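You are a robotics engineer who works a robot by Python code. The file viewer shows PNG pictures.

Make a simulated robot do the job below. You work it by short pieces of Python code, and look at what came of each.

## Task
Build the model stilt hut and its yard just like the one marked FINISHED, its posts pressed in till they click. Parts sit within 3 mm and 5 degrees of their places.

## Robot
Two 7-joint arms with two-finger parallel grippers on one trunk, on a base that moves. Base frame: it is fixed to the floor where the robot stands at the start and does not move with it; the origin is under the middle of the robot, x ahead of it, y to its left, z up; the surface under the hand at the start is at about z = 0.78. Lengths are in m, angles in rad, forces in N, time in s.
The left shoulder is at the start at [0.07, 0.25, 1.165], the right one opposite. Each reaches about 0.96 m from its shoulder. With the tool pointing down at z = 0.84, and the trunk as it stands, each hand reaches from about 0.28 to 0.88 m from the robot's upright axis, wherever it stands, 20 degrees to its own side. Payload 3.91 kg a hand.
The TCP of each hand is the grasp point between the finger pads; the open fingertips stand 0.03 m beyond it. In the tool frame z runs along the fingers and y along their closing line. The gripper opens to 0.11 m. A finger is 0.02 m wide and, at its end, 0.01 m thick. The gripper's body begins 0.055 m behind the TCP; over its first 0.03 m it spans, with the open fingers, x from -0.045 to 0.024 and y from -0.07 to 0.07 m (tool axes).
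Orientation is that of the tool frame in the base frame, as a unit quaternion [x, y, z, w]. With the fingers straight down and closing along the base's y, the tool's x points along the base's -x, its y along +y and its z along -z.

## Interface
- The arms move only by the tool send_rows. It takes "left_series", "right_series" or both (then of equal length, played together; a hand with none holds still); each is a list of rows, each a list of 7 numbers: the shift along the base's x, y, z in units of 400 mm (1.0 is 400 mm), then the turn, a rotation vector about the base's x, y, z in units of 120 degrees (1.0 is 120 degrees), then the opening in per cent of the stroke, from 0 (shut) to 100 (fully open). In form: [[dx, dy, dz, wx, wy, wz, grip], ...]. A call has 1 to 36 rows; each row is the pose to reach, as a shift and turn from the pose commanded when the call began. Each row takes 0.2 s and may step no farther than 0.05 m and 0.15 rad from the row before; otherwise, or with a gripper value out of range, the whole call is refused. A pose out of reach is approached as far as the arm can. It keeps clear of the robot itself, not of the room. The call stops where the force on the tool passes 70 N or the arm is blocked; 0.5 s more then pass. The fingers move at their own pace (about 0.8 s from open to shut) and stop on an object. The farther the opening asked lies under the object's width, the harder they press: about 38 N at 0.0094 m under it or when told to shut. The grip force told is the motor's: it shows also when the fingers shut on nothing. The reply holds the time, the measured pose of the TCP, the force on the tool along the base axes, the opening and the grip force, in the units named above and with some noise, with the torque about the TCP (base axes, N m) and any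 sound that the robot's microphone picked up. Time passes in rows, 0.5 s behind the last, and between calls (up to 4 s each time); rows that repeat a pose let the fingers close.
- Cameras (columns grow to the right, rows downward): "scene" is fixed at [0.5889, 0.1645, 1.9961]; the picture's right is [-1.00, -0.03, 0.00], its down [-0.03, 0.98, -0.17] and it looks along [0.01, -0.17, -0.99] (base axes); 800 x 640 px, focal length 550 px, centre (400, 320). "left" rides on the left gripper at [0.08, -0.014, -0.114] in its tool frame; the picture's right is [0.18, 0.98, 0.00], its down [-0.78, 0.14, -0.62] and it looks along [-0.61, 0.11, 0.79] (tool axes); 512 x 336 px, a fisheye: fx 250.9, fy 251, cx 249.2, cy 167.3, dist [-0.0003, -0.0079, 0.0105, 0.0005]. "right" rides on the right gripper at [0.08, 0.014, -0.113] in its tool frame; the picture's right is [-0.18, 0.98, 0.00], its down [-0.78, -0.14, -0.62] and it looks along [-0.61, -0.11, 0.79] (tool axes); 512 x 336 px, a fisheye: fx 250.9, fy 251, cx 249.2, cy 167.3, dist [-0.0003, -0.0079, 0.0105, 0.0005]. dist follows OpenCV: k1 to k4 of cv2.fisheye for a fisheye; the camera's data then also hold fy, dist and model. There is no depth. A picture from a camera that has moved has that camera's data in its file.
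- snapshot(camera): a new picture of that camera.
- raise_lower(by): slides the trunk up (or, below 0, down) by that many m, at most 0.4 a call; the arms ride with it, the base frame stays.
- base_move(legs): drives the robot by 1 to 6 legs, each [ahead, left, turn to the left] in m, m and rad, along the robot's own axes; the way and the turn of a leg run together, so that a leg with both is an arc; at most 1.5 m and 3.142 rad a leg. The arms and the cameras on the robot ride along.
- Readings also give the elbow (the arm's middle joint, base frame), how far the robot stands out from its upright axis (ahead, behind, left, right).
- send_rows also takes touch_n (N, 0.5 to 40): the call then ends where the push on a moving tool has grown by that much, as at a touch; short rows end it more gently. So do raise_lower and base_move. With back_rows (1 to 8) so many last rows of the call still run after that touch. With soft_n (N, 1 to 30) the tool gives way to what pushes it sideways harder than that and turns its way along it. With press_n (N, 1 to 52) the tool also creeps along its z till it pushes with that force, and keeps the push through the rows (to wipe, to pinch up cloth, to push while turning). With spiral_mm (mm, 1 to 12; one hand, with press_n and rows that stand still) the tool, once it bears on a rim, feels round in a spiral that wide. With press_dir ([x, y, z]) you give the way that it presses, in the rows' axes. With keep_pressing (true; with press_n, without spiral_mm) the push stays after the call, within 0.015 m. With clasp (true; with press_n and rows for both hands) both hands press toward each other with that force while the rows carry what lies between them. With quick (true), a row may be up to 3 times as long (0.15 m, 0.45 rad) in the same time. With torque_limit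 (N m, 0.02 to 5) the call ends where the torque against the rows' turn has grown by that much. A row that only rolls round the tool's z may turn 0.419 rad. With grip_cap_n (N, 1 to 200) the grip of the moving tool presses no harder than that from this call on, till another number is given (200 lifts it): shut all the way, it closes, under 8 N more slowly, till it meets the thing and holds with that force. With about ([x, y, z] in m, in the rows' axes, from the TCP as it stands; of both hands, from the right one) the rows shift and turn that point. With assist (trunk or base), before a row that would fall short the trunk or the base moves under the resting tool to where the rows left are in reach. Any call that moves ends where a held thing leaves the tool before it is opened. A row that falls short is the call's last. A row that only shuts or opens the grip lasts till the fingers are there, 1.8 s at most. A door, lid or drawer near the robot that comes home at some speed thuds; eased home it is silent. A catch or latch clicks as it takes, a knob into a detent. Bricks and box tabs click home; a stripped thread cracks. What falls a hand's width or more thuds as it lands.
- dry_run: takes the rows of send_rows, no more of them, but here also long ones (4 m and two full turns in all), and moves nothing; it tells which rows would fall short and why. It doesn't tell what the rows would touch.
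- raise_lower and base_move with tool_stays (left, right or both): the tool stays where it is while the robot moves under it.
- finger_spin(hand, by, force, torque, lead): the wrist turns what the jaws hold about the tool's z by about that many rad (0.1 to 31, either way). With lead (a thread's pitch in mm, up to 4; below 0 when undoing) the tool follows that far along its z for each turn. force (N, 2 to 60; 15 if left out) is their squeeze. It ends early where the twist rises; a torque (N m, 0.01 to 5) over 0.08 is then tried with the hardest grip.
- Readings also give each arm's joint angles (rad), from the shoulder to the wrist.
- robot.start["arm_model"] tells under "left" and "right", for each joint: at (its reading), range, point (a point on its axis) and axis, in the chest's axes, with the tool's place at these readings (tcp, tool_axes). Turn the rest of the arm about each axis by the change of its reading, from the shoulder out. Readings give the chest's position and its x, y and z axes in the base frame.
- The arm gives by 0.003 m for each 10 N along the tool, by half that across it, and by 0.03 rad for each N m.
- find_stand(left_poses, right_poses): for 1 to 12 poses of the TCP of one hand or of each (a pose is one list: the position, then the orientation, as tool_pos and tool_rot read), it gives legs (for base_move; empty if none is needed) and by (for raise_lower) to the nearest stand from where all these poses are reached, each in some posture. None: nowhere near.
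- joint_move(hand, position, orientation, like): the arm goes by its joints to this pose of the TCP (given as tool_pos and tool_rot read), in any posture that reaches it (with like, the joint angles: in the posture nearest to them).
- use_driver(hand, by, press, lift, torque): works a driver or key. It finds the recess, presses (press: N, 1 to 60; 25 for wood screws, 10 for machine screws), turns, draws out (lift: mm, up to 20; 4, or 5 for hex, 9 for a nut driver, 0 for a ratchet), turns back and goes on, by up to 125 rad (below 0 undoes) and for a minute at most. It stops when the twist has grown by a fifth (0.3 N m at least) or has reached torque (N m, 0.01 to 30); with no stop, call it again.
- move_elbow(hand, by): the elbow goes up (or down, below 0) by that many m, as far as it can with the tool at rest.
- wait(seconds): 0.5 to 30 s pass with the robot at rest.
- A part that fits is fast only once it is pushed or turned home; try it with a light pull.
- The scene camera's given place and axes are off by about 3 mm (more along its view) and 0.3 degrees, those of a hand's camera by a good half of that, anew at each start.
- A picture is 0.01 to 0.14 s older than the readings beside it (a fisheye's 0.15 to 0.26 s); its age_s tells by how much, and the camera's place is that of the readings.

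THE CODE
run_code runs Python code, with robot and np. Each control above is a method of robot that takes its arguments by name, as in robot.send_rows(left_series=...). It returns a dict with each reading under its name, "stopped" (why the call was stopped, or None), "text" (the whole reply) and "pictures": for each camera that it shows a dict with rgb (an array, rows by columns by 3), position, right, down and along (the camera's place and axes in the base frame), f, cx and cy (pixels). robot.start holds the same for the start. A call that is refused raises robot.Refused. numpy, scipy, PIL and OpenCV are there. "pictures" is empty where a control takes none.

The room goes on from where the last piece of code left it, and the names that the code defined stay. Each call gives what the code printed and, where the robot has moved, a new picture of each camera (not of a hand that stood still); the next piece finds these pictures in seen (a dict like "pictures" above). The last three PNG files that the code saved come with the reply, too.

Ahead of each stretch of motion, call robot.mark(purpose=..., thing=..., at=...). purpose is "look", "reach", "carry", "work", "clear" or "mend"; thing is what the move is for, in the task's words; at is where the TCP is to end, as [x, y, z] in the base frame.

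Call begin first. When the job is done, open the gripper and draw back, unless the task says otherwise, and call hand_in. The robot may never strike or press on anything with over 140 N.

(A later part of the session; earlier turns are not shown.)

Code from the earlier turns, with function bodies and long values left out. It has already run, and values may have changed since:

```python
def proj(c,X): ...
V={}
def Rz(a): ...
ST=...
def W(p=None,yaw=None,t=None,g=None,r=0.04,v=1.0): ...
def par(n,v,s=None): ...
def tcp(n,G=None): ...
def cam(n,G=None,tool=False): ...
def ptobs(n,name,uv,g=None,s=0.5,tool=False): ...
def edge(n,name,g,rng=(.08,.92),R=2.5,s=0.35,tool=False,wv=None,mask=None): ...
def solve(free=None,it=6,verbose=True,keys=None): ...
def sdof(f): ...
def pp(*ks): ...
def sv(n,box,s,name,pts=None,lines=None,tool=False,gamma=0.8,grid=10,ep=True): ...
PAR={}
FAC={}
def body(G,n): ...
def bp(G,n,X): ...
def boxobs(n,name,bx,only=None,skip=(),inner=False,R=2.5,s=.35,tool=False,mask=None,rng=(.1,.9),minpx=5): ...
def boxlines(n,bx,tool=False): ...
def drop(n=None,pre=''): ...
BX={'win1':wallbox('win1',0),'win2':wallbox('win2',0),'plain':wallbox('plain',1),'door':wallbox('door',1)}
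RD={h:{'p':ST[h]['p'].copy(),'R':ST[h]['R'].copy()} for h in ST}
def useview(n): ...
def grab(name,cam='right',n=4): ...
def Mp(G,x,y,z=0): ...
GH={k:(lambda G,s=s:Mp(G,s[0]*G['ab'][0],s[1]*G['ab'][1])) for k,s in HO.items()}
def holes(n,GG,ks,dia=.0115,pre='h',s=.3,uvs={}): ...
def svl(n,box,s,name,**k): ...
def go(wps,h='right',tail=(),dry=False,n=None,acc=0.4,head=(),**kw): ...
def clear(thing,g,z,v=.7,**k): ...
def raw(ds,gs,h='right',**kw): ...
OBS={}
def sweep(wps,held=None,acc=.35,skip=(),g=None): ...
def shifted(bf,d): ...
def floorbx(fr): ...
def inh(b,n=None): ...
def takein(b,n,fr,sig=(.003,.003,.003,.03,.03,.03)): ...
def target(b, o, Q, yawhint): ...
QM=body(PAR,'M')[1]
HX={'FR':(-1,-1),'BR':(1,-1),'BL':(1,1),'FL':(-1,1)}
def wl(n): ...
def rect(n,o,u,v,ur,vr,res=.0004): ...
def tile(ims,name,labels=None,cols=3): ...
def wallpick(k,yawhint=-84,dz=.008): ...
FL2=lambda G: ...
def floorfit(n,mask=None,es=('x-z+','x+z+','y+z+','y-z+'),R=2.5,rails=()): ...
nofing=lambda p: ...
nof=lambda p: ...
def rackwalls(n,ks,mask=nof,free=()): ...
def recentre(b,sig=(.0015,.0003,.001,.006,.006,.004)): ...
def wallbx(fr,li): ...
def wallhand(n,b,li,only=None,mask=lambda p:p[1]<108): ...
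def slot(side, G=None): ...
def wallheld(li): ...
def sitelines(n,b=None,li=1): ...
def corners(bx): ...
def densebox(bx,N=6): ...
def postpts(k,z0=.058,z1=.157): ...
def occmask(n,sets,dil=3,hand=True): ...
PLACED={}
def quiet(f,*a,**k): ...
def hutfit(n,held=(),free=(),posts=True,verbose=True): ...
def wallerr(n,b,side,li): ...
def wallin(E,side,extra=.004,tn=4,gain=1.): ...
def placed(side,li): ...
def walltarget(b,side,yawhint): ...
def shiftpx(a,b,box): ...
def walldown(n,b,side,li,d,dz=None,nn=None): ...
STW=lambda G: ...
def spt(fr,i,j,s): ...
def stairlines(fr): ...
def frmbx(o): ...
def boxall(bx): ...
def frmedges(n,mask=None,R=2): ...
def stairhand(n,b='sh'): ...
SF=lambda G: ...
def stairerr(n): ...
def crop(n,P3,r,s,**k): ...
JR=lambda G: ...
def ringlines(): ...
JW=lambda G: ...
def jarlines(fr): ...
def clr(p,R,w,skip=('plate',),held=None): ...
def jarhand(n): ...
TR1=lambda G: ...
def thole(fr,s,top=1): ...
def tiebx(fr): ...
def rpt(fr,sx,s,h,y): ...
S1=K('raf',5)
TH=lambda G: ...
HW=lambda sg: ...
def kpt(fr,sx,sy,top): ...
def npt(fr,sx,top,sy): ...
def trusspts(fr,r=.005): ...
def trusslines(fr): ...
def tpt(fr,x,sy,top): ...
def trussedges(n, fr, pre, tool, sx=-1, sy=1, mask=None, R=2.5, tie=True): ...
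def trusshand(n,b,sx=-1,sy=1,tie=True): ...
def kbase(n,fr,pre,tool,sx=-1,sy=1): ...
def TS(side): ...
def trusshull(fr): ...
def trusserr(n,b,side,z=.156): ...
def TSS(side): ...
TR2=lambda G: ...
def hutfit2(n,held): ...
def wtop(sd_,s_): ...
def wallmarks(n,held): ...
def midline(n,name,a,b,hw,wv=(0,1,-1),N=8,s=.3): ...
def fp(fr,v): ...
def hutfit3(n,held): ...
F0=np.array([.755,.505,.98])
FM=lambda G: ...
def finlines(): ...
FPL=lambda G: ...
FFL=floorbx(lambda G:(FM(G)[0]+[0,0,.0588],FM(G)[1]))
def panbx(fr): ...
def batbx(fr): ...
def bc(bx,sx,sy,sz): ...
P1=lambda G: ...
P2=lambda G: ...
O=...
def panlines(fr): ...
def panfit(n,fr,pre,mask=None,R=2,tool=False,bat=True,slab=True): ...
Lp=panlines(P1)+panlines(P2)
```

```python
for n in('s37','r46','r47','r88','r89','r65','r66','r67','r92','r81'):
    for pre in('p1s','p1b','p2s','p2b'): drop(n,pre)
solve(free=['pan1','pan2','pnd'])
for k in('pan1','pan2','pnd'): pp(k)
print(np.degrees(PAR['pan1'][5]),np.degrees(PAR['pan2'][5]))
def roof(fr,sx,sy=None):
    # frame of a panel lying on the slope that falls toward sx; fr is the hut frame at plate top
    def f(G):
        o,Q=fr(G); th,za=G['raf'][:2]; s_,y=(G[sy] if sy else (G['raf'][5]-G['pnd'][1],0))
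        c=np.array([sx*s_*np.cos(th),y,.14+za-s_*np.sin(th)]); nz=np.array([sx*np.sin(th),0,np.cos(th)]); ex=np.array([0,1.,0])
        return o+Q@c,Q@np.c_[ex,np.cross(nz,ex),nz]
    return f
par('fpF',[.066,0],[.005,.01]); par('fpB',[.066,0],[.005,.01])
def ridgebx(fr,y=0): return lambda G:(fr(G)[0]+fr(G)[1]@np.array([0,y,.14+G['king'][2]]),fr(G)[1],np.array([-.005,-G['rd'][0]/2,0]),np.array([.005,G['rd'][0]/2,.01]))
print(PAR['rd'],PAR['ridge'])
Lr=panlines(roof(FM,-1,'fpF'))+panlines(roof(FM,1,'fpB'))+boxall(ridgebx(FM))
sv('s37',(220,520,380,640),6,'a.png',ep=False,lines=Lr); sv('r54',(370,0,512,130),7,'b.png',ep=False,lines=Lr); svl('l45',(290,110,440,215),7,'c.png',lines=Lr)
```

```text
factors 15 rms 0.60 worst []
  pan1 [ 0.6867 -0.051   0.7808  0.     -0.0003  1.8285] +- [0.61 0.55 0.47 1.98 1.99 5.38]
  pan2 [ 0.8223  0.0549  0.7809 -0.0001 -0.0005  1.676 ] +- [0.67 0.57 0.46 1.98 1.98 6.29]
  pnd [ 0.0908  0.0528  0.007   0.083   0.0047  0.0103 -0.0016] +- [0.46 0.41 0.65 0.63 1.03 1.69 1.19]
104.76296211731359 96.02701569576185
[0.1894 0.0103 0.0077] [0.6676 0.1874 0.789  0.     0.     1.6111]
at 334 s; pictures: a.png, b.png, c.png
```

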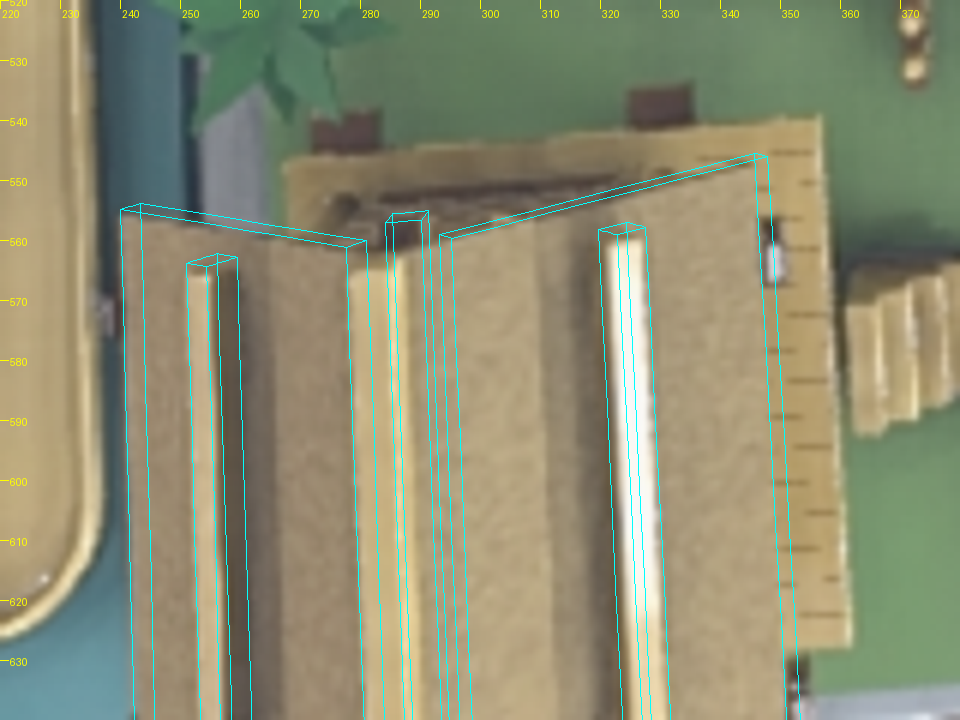

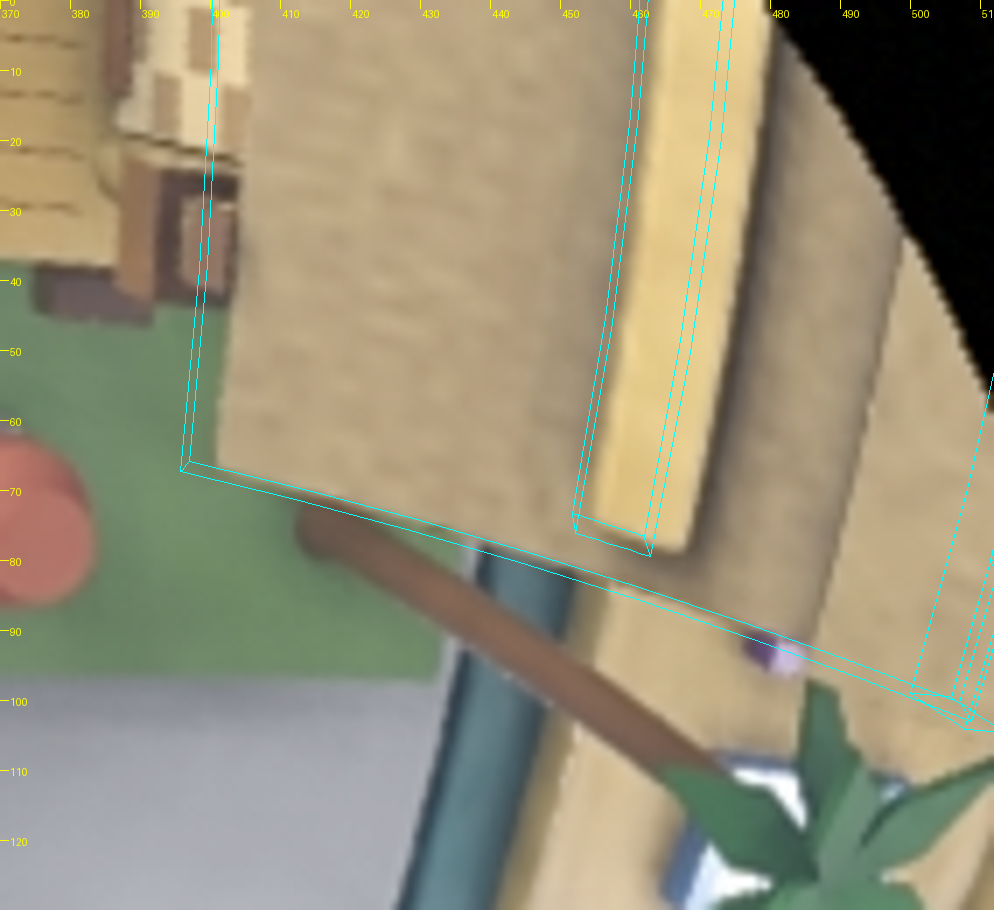

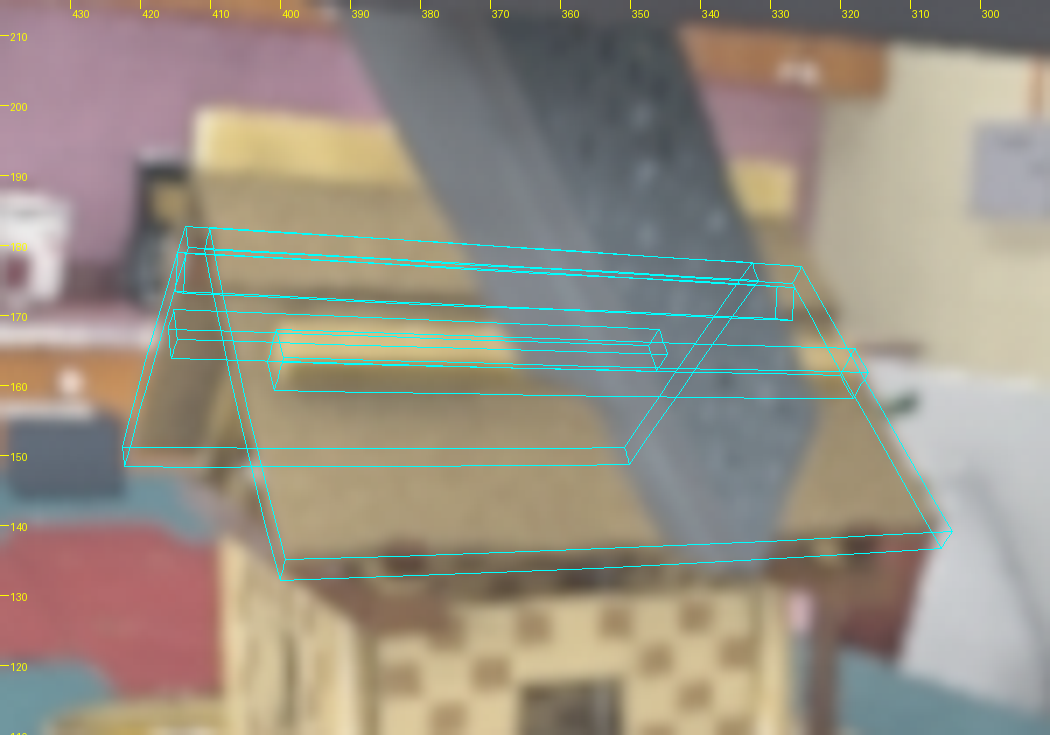

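```python
print([k for k in FAC if 'ridge' in k[1] or k[1].startswith('rg')][:20])
par('rg',[.6676,.1874,.7806,0,0,1.6111],[.01,.01,.0005,.002,.002,.05]); par('rgd',[.0947,.005,.010],[.002,.0004,.0005])
def rgbx(fr): return lambda G:(*fr(G),np.array([-G['rgd'][0],-G['rgd'][1],0]),G['rgd'].copy())
RG=lambda G:body(G,'rg')
tile([crop(n,shifted(RG,[s_*.095,0,.005])(PAR)[0],14,12,lines=boxall(rgbx(RG)),ep=False) for n,s_ in(('r66',-1),('r81',-1),('r79',-1),('r54',1),('r44',1),('r56',1),('r46',-1),('r50',1),('r39',1))],'a.png',cols=3)
```

```text
[('c', 'ridgez'), ('s22', 'ridge:y-z+'), ('s22', 'ridge:x-z+'), ('s22', 'ridge:x+z+'), ('r24', 'ridge:y-z+'), ('r19', 'ridge:y-z+'), ('r27', 'ridge:y-z+'), ('r27', 'ridge:y+z+'), ('r28', 'ridge:y-z+'), ('r28', 'ridge:y+z+'), ('r29', 'ridge:y-z+'), ('r29', 'ridge:y+z+')]
at 334 s; pictures: a.png
```

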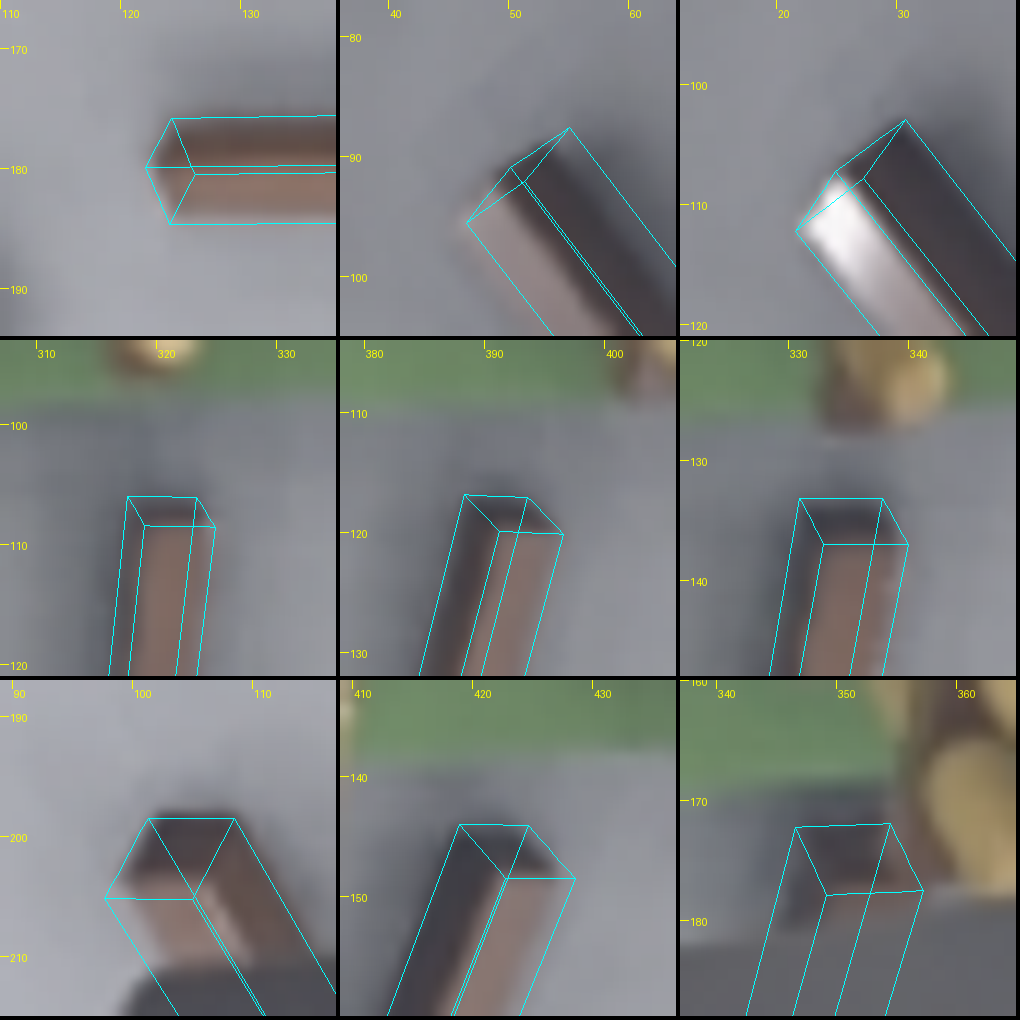

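```python
par('rgd',[.0947,.005,.009],[.002,.0005,.002]); B_=rgbx(RG)
O=[('r46',bc(B_,-1,-1,1),99.7,203.3),('r46',bc(B_,-1,1,1),106,203),('r46',bc(B_,-1,-1,0),101.7,198),('r46',bc(B_,-1,1,0),108.5,197.7),('r44',bc(B_,1,1,1),391.2,119.8),('r44',bc(B_,1,-1,1),395.7,120),('r50',bc(B_,1,1,1),422.4,148.5),('r50',bc(B_,1,-1,1),427.3,148.7),('r66',bc(B_,-1,-1,1),124.5,184),('r66',bc(B_,-1,1,0),124.7,175.8),('r56',bc(B_,1,1,1),332.3,137),('r56',bc(B_,1,-1,1),339,137),('r56',bc(B_,1,1,0),331,133.5)]
for j,(n,g,u,v) in enumerate(O): ptobs(n,f'rg{j}',(u,v),g,.6)
solve(free=['rg','rgd']); pp('rg'); pp('rgd')
useview('r92'); r=clear('second roof truss',28,1.078,v=.6,yaw=ST['right']['yaw']); grab('r93'); grab('l93','left')
s=ST['right']; p=s['p'].copy(); pk=bp(PAR,'rg',[.016,0,.0317]); yp=np.degrees(PAR['rg'][5])-180; print(pk,yp)
wp=[W([p[0]+.03,p[1]-.05,1.085],-5,g=28,r=.03),W([pk[0],pk[1]-.01,1.03],-60,r=.05),W([pk[0],pk[1],.90],yp,g=26,r=.02),W(pk+[0,0,.012],yp,g=26,v=.4)]
r=go(wp,dry=True); sweep(wp)
```

```text
factors 13 rms 0.54 worst []
  rg [ 0.6674  0.1867  0.7803 -0.     -0.001   1.6087] +- [0.39 0.29 0.4  2.   1.91 3.25]
  rgd [0.0943 0.0047 0.0081] +- [0.36 0.24 0.56]
grip [28, 28, 28, 28]
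t 336.2 stop: None | est [0.5096 0.291  1.078 ] 10.77 read [0.5087 0.291  1.0782] yaw 10.78 tilt [-0.15  0.33] 
    F [-0.5, -0.9, 0.2] Tq [-0.01, 0.03, 0.0] w 0.0309 gf 0.0 q [1.429, 0.382, -1.353, 1.635, -1.691, 1.74, -1.445] elb [0.6027, -0.0656, 1.2104]
[0.6668 0.2026 0.812 ] -87.82835631401397
19 rows: every row is in reach
19 rows; nearest: [((0.02, 18), ('hand', 'plate')), ((0.025, 1), ('hand', 'trussR'))]
at 336 s; pictures: scene, right
```

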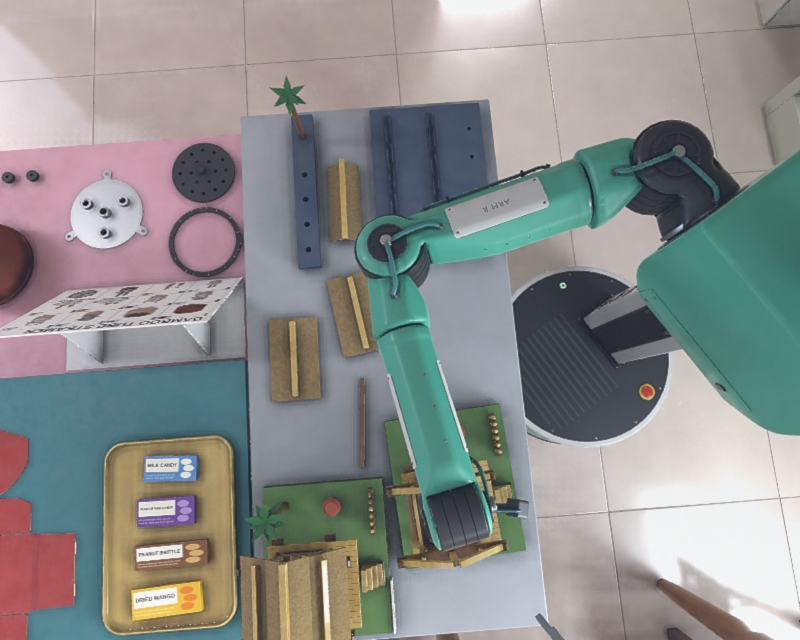

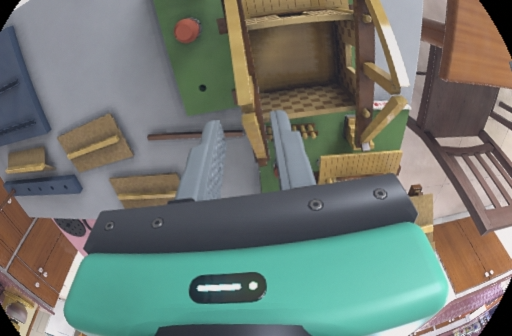

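```python
robot.mark(purpose='reach',thing='ridge pole',at=[float(x) for x in pk])
r=go(wp); grab('r94'); n='r94'; m=occmask(n,[],dil=2)
for it in range(3):
    quiet(boxobs,n,'rg',rgbx(RG),only=['y-z+','y+z+','x+z+'],R=4 if it==0 else 2,mask=m,rng=(.05,.97),inner=True)
    quiet(boxobs,n,'plate',BX['plate'],only=['x+z-','y-z+'],R=4 if it==0 else 2,mask=m,rng=(.03,.97))
    solve(free=['T:'+n],verbose=it==2)
p,R=tcp(n); o,Q=RG(PAR); print(p,R.T@(o-p),(R.T@Q).round(4))
sv(n,(100,0,330,200),4.5,'a.png',lines=boxall(rgbx(RG))+boxlines(n,BX['plate']))
```

```text
grip [28, 28, 28, 28, 28, 28, 28, 28, 28, 28, 28, 27, 27, 26, 26, 26, 26, 26, 26]
t 340.4 stop: None | est [0.6668 0.2026 0.824 ] -87.83 read [0.6675 0.2019 0.8228] yaw -87.41 tilt [-0.17  0.32] 
    F [-0.2, 0.0, -0.5] Tq [-0.05, 0.0, 0.03] w 0.0286 gf 0.0 q [1.068, 0.548, -1.384, 1.295, -1.958, 1.379, -0.215] elb [0.5846, -0.1546, 1.0967]
factors 5 rms 2.16 worst [(('r94', 'plate:x+z-'), 3.7), (('r94', 'rg:x+z+'), 2.1), (('r94', 'rg:y-z+'), 1.7)]
[0.667  0.201  0.8213] [-0.0142  0.0001  0.0411] [[ 1.      0.0064 -0.0042]
 [ 0.0063 -1.     -0.0056]
 [-0.0042  0.0056 -1.    ]]
at 340 s; pictures: scene, right, a.png
```

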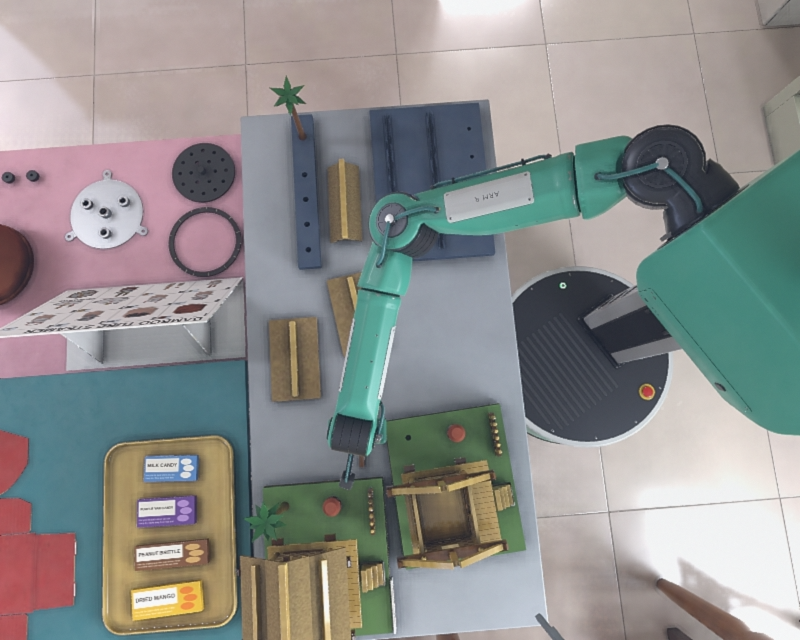

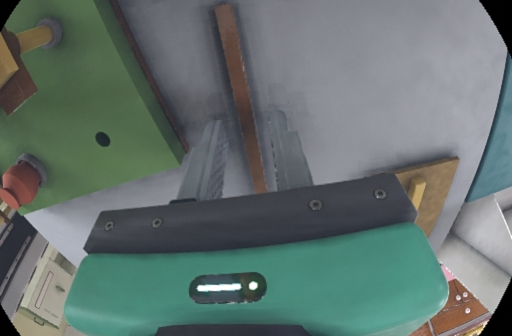

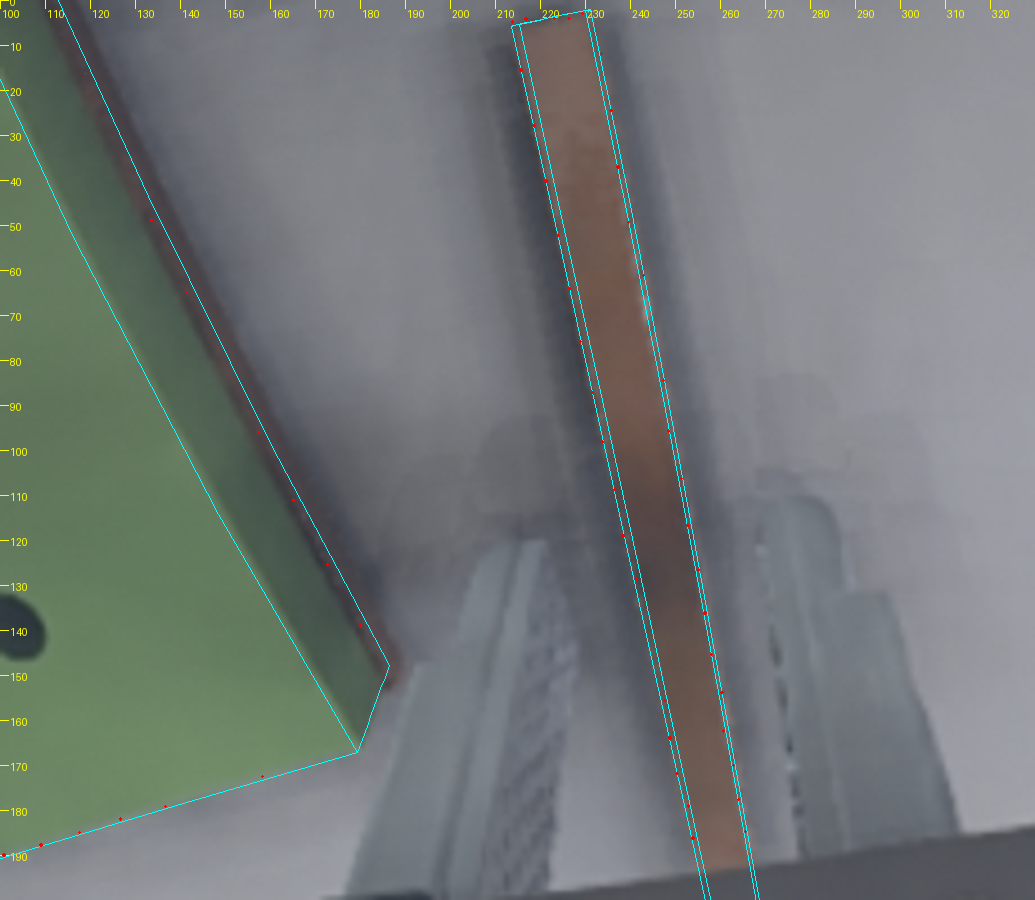

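```python
drop('r94','plate:x+z-'); s=ST['right']; p=s['p'].copy(); t=s['t']; yaw=s['yaw']
r=go([W([p[0],p[1],p[2]-.008],yaw,t=t,g=22,v=.1,r=.002),W([p[0],p[1],p[2]-.0128],yaw,t=t,g=22,v=.03)],touch_n=2.5)
r=raw([[0,0,0]],[0]); grab('r95'); n='r95'
takein('rh',n,RG); x=PAR['rh'].copy(); x[1]=0; x[2]=.0305; x[3:]=0; par('rh',x,[.003,.0003,.001,.004,.005,.004])
def ridgehand(n,b='rh'):
    for it in range(3):
        quiet(boxobs,n,b,rgbx(inh(b)),only=['y-z+','y+z+','x+z+'],R=3 if it==0 else 1.8,mask=lambda p:1<p[1]<108,rng=(.05,.97),inner=True,tool=True); solve(free=[b],verbose=it==2)
    pp(b)
ridgehand(n); sv(n,(190,0,300,130),7,'a.png',lines=boxall(rgbx(inh('rh',n))))
```

```text
grip [24, 23, 22, 22, 22, 22]
t 342.0 stop: None | est [0.6668 0.2026 0.8112] -87.83 read [0.6671 0.2013 0.8122] yaw -87.41 tilt [-0.33  0.32] 
    F [1.5, -0.3, -0.2] Tq [0.01, -0.02, 0.03] w 0.025 gf 0.1 q [1.058, 0.539, -1.388, 1.272, -1.965, 1.363, -0.223] elb [0.5834, -0.1541, 1.0904]
t 342.6 stop: None | est [0.6668 0.2026 0.8112] -87.83 read [0.6667 0.201  0.8123] yaw -87.41 tilt [0.15 0.33] 
    F [0.1, 0.5, 0.6] Tq [-0.01, 0.0, -0.01] w 0.0089 gf 37.7 q [1.056, 0.543, -1.386, 1.279, -1.963, 1.356, -0.222] elb [0.5816, -0.1531, 1.0883]
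rh [-0.0147  0.0006  0.0311 -0.006  -0.0013  0.0058] [[1.0, 0.0, 0.0], [0.0, -1.0, -0.0], [0.0, 0.0, -1.0]]
factors 3 rms 1.52 worst [(('r95', 'rh:y-z+'), 2.2)]
  rh [-0.0135 -0.0002  0.0303 -0.0003 -0.     -0.0005] +- [0.13 0.19 0.9  3.99 4.94 2.78]
at 343 s; pictures: scene, right, a.png
```

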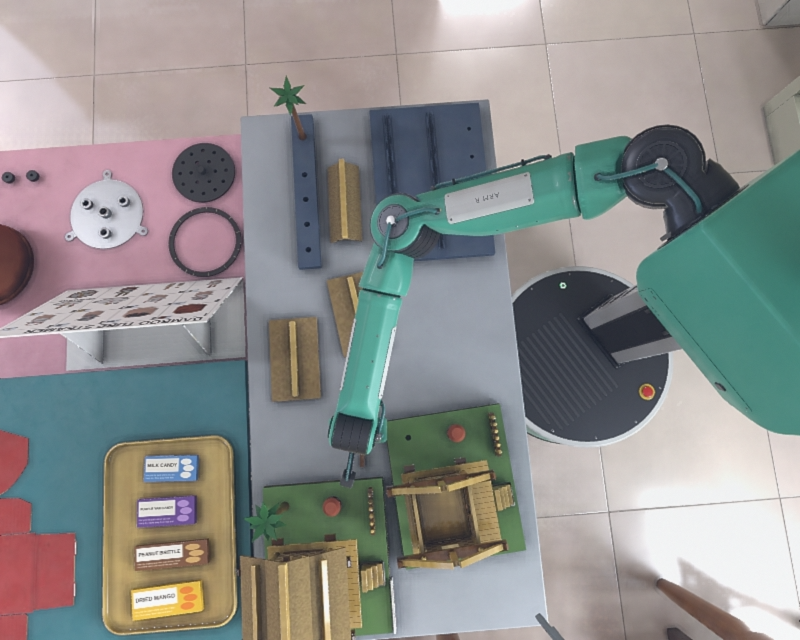

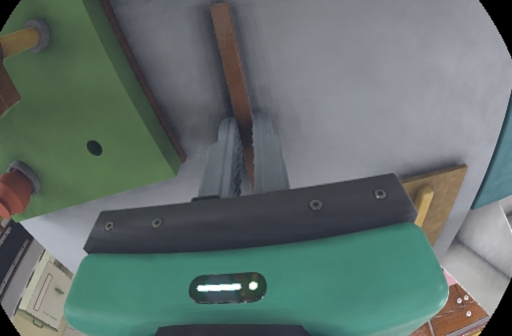

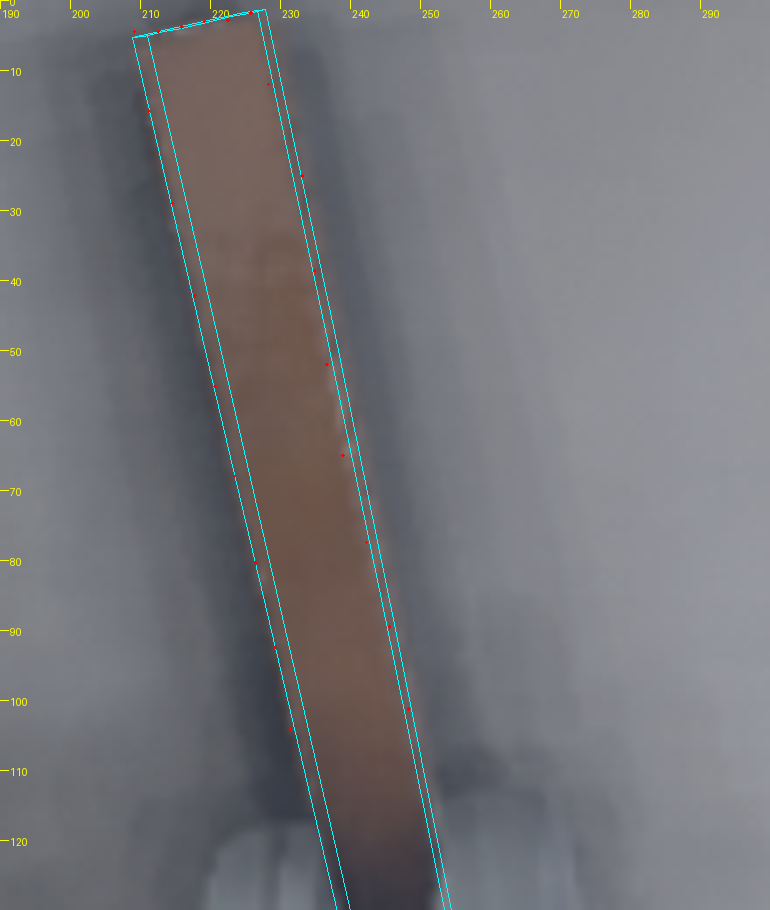

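```python
def HUT(G): # hut frame from the four posts
    a,b=TS('L')(G),TS('R')(G); return np.r_[((a[0]+b[0])/2)[:2],G['M'][2]],body(G,'M')[1]
RS=lambda G:(HUT(G)[0]+[0,.0002,.14+G['king'][2]],HUT(G)[1]@Rz(90))
tg,ty,tt=target('rh',*RS(PAR),-80); print(tg,ty,tt); tg[2]+=.0135+.008; s=ST['right']; p=s['p'].copy()
wp=[W([p[0],p[1],.835],s['yaw'],v=.35,r=.01),W([p[0],p[1]-.005,1.04],s['yaw']+3,v=.8,r=.04),W([.60,.29,1.10],-81,v=.7,r=.05),W([tg[0],tg[1],1.10],ty,v=.7,r=.02),W(tg,ty,v=.2)]
heldR=np.array([[x-.0135,0,.026,.006] for x in np.linspace(-.09,.09,25)])
r=go(wp,dry=True,acc=.3); sweep(wp,heldR,g=.01,acc=.3)
```

```text
[0.4937 0.3645 1.0444] -79.56910053872473 [-0.      0.0003  0.    ]
19 rows: every row is in reach
19 rows; nearest: [((0.012, 18), ('held', 'trussL')), ((0.012, 18), ('held', 'trussR')), ((0.027, 0), ('hand', 'plate')), ((0.036, 18), ('hand', 'trussL')), ((0.043, 0), ('held', 'plate')), ((0.049, 1), ('hand', 'trussR'))]
at 343 s; pictures: scene
```

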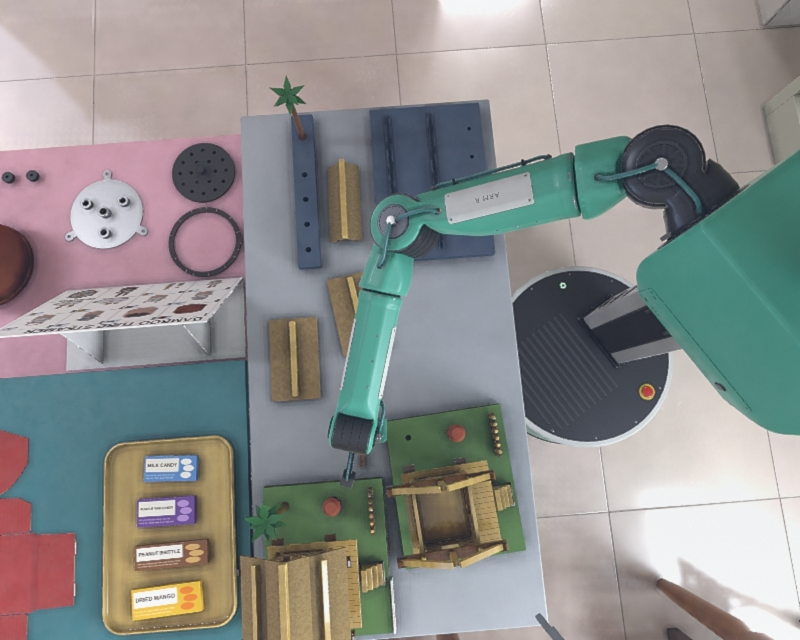

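```python
robot.mark(purpose='carry',thing='ridge pole',at=[float(tg[0]),float(tg[1]),1.044])
r=go(wp,acc=.3); grab('r96'); grab('l96','left'); n='r96'
ridgehand(n)
for sd_ in'LR': par('t'+sd_,np.r_[TSS(sd_)(PAR)[0],0,0,np.arctan2(*TSS(sd_)(PAR)[1][[1,0],0])],[.0007,.0007,.0005,.015,.003,.006])
TL=lambda G:body(G,'tL'); TRr=lambda G:body(G,'tR')
sv(n,(100,0,400,200),3.7,'a.png',lines=boxall(rgbx(inh('rh',n)))+trusslines(TL)+trusslines(TRr)+boxlines(n,BX['plate'])+boxlines(n,floorbx(FL2)))
svl('l96',(160,130,280,210),9,'b.png',lines=boxall(rgbx(inh('rh',n))))
```

```text
grip [0, 0, 0, 0, 0, 0, 0, 0, 0, 0, 0, 0, 0, 0, 0, 0, 0, 0, 0]
t 346.8 stop: None | est [0.4937 0.3645 1.0659] -79.57 read [0.4928 0.3644 1.0647] yaw -79.29 tilt [0.07 0.09] 
    F [0.2, 0.5, 0.5] Tq [0.01, -0.01, 0.01] w 0.0089 gf 38.0 q [1.419, 0.197, -1.368, 1.412, -1.749, 1.71, 0.087] elb [0.5689, 0.0003, 1.2078]
factors 6 rms 2.02 worst [(('r96', 'rh:y-z+'), 2.6), (('r95', 'rh:y-z+'), 2.4), (('r96', 'rh:y+z+'), 2.3), (('r95', 'rh:x+z+'), 2.1)]
  rh [-0.0138 -0.0001  0.0297 -0.      0.0009  0.0012] +- [0.1  0.18 0.87 3.98 4.92 2.56]
at 347 s; pictures: scene, right, a.png, b.png
```

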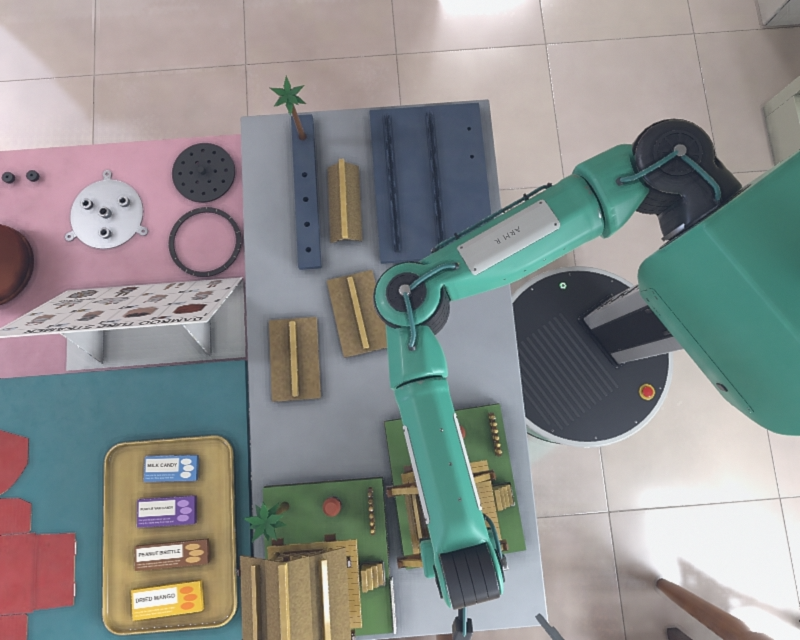

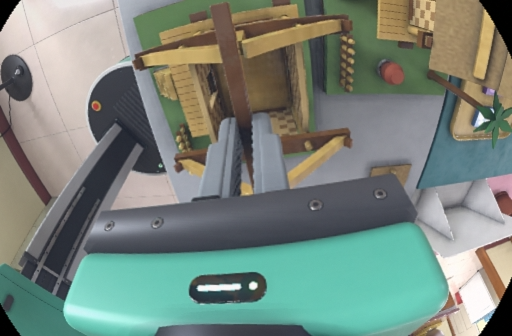

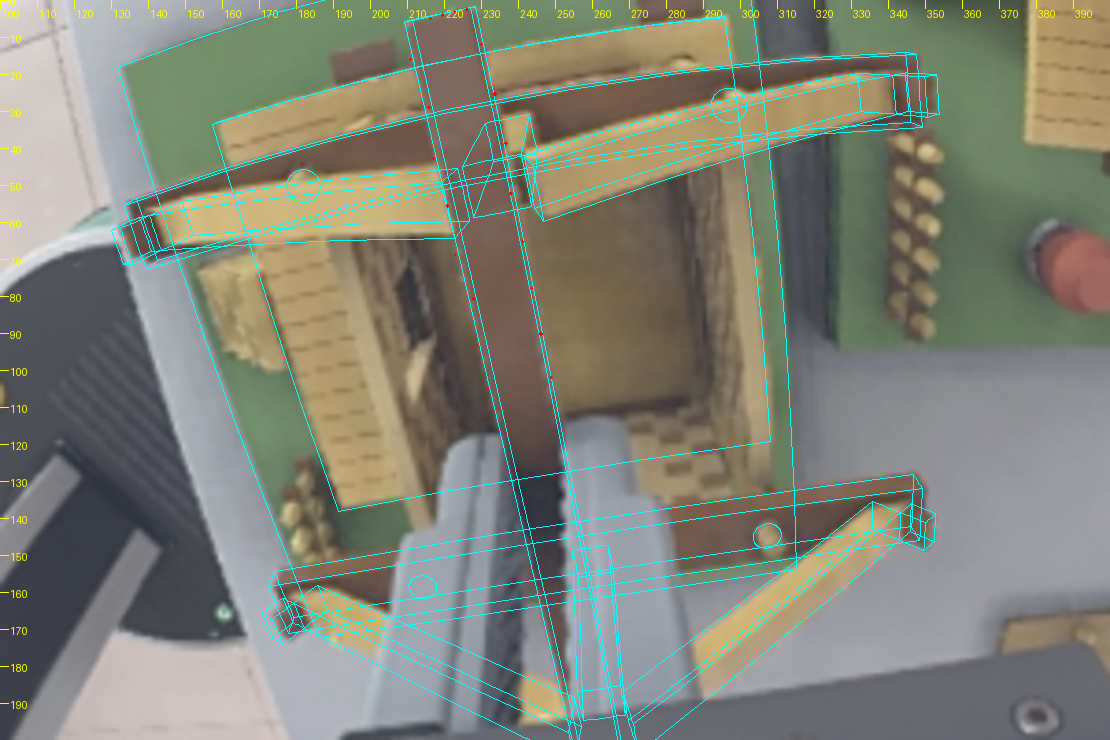

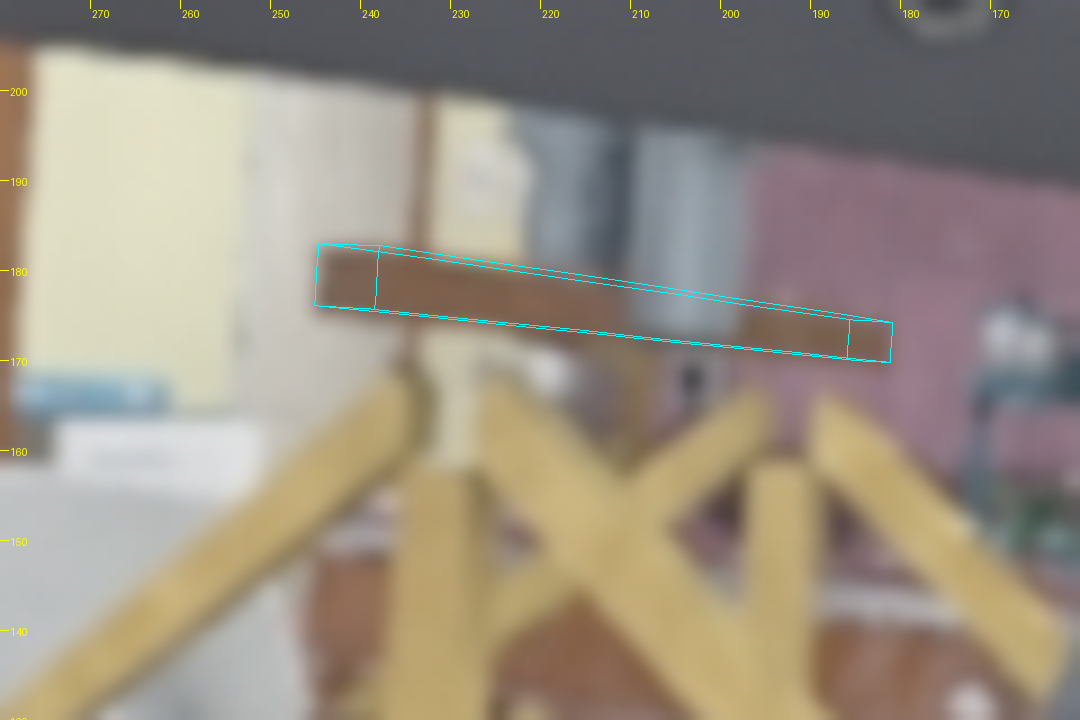

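```python
def raftbx(fr,sx):
    def f(G):
        o,Q=fr(G); th,za=G['raf'][:2]; ex=np.array([sx*np.cos(th),0,-np.sin(th)]); nz=np.array([sx*np.sin(th),0,np.cos(th)])
        return o+Q@np.array([0,0,za]),Q@np.c_[ex,np.cross(nz,ex),nz],np.array([.02,-G['raf'][4],-G['raf'][3]]),np.array([.098,G['raf'][4],0])
    return f
LONG=['y-z+','y+z+','y-z-','y+z-']
def trussobs(n,fr,pre,mask,R=2,tie=True):
    for sx in(1,-1): quiet(boxobs,n,f'{pre}r{sx}',raftbx(fr,sx),only=LONG,R=R,mask=mask,s=.45,rng=(.02,.98))
    if tie:
        mr=occmask(n,[densebox(raftbx(fr,sx)) for sx in(1,-1)]+[np.array([kpt(fr,a,b,c)(PAR) for a in(-1,1) for b in(-1,1) for c in(0,1)])],dil=2,hand=False)
        quiet(boxobs,n,f'{pre}t',tiebx(fr),only=LONG,R=R,mask=lambda p:mask(p) and mr(p),s=.5,rng=(.02,.98))
def yardfit(n,held,R=2):
    H_=list(held)+trusshull(TL)+trusshull(TRr)+[densebox(b) for b in PLACED.values()]
    fen=np.array([Mp(PAR,x,y,z) for x in(-.145,-.118) for y in(-.175,-.07) for z in(0,.045)]); st=np.array([Mp(PAR,x,y,z) for x in(-.152,-.104) for y in(-.024,.024) for z in(0,.05)]); ja=np.array([Mp(PAR,x,y,z) for x in(-.075,-.035) for y in(-.16,-.12) for z in(0,.045)])
    beams=[np.array([Mp(PAR,sx*.052+dx,y,z) for dx in(-.011,.011) for y in(-.092,.092) for z in(.043,.051)]) for sx in(-1,1)]
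    drop(n,'fl2'); drop(n,'plate')
    quiet(floorfit,n,mask=occmask(n,H_+[st]),R=R)
    quiet(boxobs,n,'plate',BX['plate'],only=['x-z+','x+z+','y-z+','y+z+'],R=R,rng=(.03,.97),mask=occmask(n,H_+beams+[fen,st,ja,densebox(floorbx(FL2))]))
    u=proj(cam(n),[GH['palm'](PAR)])[0]
    if occmask(n,H_,dil=6)(u): quiet(holes,n,GH,['palm'])
for it in range(3):
    R_=3 if it==0 else 2
    for n,h in(('r96',[densebox(rgbx(inh('rh','r96')))]),('r93',[]),('r87',[])):
        yardfit(n,h,R_); m=occmask(n,h,dil=2)
        trussobs(n,TL,'tL',m,R_)
        if n!='r87': trussobs(n,TRr,'tR',m,R_)
    for n in('r90','r92'): trussobs(n,TL,'tL',occmask(n,[],dil=2),R_)
    for sx in(1,-1): quiet(edge,'r96',f'tLe{sx}',lambda G,sx=sx:(rpt(TL,sx,S1,0,HW(-1))(G),rpt(TL,sx,S1,0,HW(1))(G)),R=2.5,s=.5,rng=(.2,.8))
    solve(free=['T:r96','T:r93','T:r87','tL','tR','raf'],verbose=it==2)
for k in('tL','tR','raf'): pp(k)
for k in('tL','tR'): print(k,(QM.T@(PAR[k][:3]-PAR['M'][:3])*1000).round(2))
n='r96'
def notch(fr): return lambda G:fr(G)[0]+fr(G)[1][:,2]*G['king'][2]
def ridgeerr(n):
    E=[]
    for fr,x in((TL,.062),(TRr,-.062)):
        y,sd=sdof(lambda G:body(G,'M')[1].T@(shifted(inh('rh',n),[x,0,0])(G)[0]-notch(fr)(G))); print((y*1000).round(2),(sd*1000).round(2)); E.append(y)
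    print('centre vs hut',(QM.T@(inh('rh',n)(PAR)[0]-HUT(PAR)[0])*1000).round(2),tcp(n)[0],ST['right']['p']); return np.array(E)
E=ridgeerr(n)
sv(n,(120,0,370,200),4.4,'a.png',lines=boxall(rgbx(inh('rh',n)))+trusslines(TL)+trusslines(TRr))
```

```text
factors 108 rms 1.01 worst [(('r96', 'tLr1:y+z+'), 4.5), (('r96', 'tLr-1:y-z+'), 4.4), (('r93', 'tRr1:y+z+'), 2.6), (('r87', 'tLr1:y+z+'), 2.6), (('r96', 'tLt:y+z-'), 2.0), (('r92', 'tLt:y-z+'), 2.0)]
  tL [ 0.4843  0.4121  0.9459 -0.0079  0.0005  0.1862] +- [0.14 0.15 0.22 2.19 2.11 1.31]
  tR [ 0.5074  0.2899  0.9453 -0.0123  0.001   0.186 ] +- [0.47 0.24 0.41 3.97 2.69 1.94]
  raf [0.695  0.0889 0.0097 0.0094 0.005  0.1172] +- [2.12 0.15 0.09 0.15 0.03 0.63]
tL [ -0.3   62.25 141.  ]
tR [  0.25 -62.13 140.35]
[-0.97 -1.28 20.45] [0.3  0.14 0.42]
[-1.39 -1.2  20.95] [0.49 0.36 0.43]
centre vs hut [ -1.19  -0.54 230.59] [0.4925 0.3639 1.0652] [0.4937 0.3645 1.0659]
at 347 s; pictures: a.png
```

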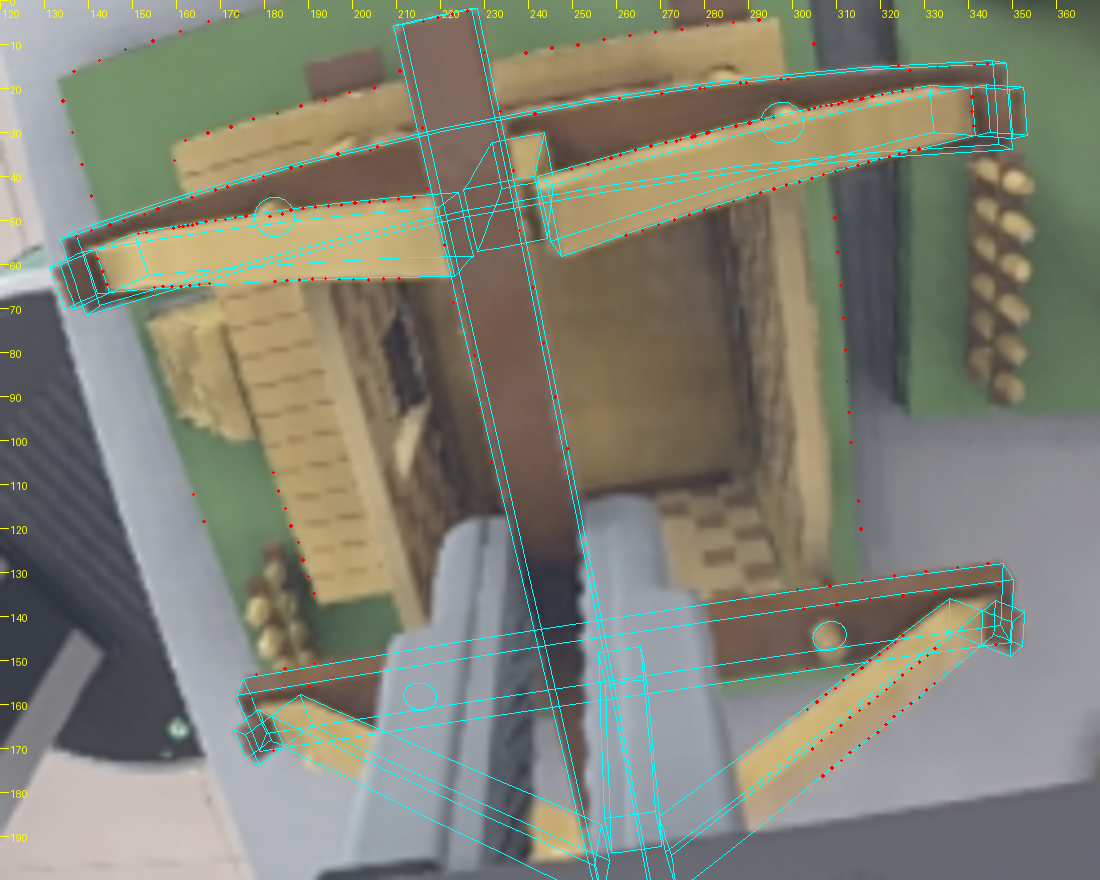

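```python
s=ST['right']; p=s['p'].copy(); q=p+QM@np.array([.0007,.0007,0]); t=s['t']; yaw=s['yaw']; z0=RD['right']['p'][2]
r=go([W([q[0],q[1],p[2]-.005],yaw,t=t,v=.06,r=.001),W([q[0],q[1],p[2]-.0245],yaw,t=t,v=.055)],touch_n=3); print('went down',z0-RD['right']['p'][2])
grab('r97'); grab('l97','left'); n='r97'; h=[densebox(rgbx(inh('rh',n)))]
for it in range(3):
    yardfit(n,h,3 if it==0 else 2); m=occmask(n,h,dil=2); trussobs(n,TL,'tL',m,3 if it==0 else 2); trussobs(n,TRr,'tR',m,2); solve(free=['T:'+n,'tL','tR'],verbose=it==2)
E=ridgeerr(n)
sv(n,(120,0,390,200),4,'a.png',lines=boxall(rgbx(inh('rh',n)))+trusslines(TL)+trusslines(TRr))
svl('l97',(160,130,280,210),9,'b.png',lines=boxall(rgbx(RS)))
```

```text
grip [0, 0, 0, 0, 0, 0, 0, 0, 0, 0]
t 349.2 stop: stopped in row 9 (right hand): the force on the tool changed by as much as was asked; the commanded pose now lies on the row's line, as far along as the tool got | est [0.4936 0.366  1.0474] -79.29 read [0.4936 0.366  1.0474] yaw -79.29 tilt [0.07 0.09] 
    F [0.3, -0.8, 0.7] Tq [-0.04, -0.04, 0.06] w 0.0089 gf 37.7 q [1.398, 0.197, -1.382, 1.405, -1.766, 1.688, 0.08] elb [0.5691, -0.0008, 1.1989]
   > stopped in row 9 (right hand): the force on the tool changed by as much as was asked; the commanded pose now lies on the row's line, as far along as the tool got
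went down 0.01729999999999987
factors 82 rms 1.15 worst [(('r96', 'tLr1:y+z+'), 4.5), (('r96', 'tLr-1:y-z+'), 4.3), (('r93', 'tRr1:y+z+'), 2.6), (('r87', 'tLr1:y+z+'), 2.6), (('r97', 'tLt:y+z-'), 2.1), (('r92', 'tLt:y-z+'), 2.0)]
[ 0.32 -1.08  1.33] [0.29 0.1  0.28]
[ 0.13 -0.98  1.75] [0.41 0.18 0.33]
centre vs hut [  0.17  -0.33 211.51] [0.4937 0.3643 1.0461] [0.4936 0.366  1.0474]
at 349 s; pictures: scene, right, a.png, b.png
```

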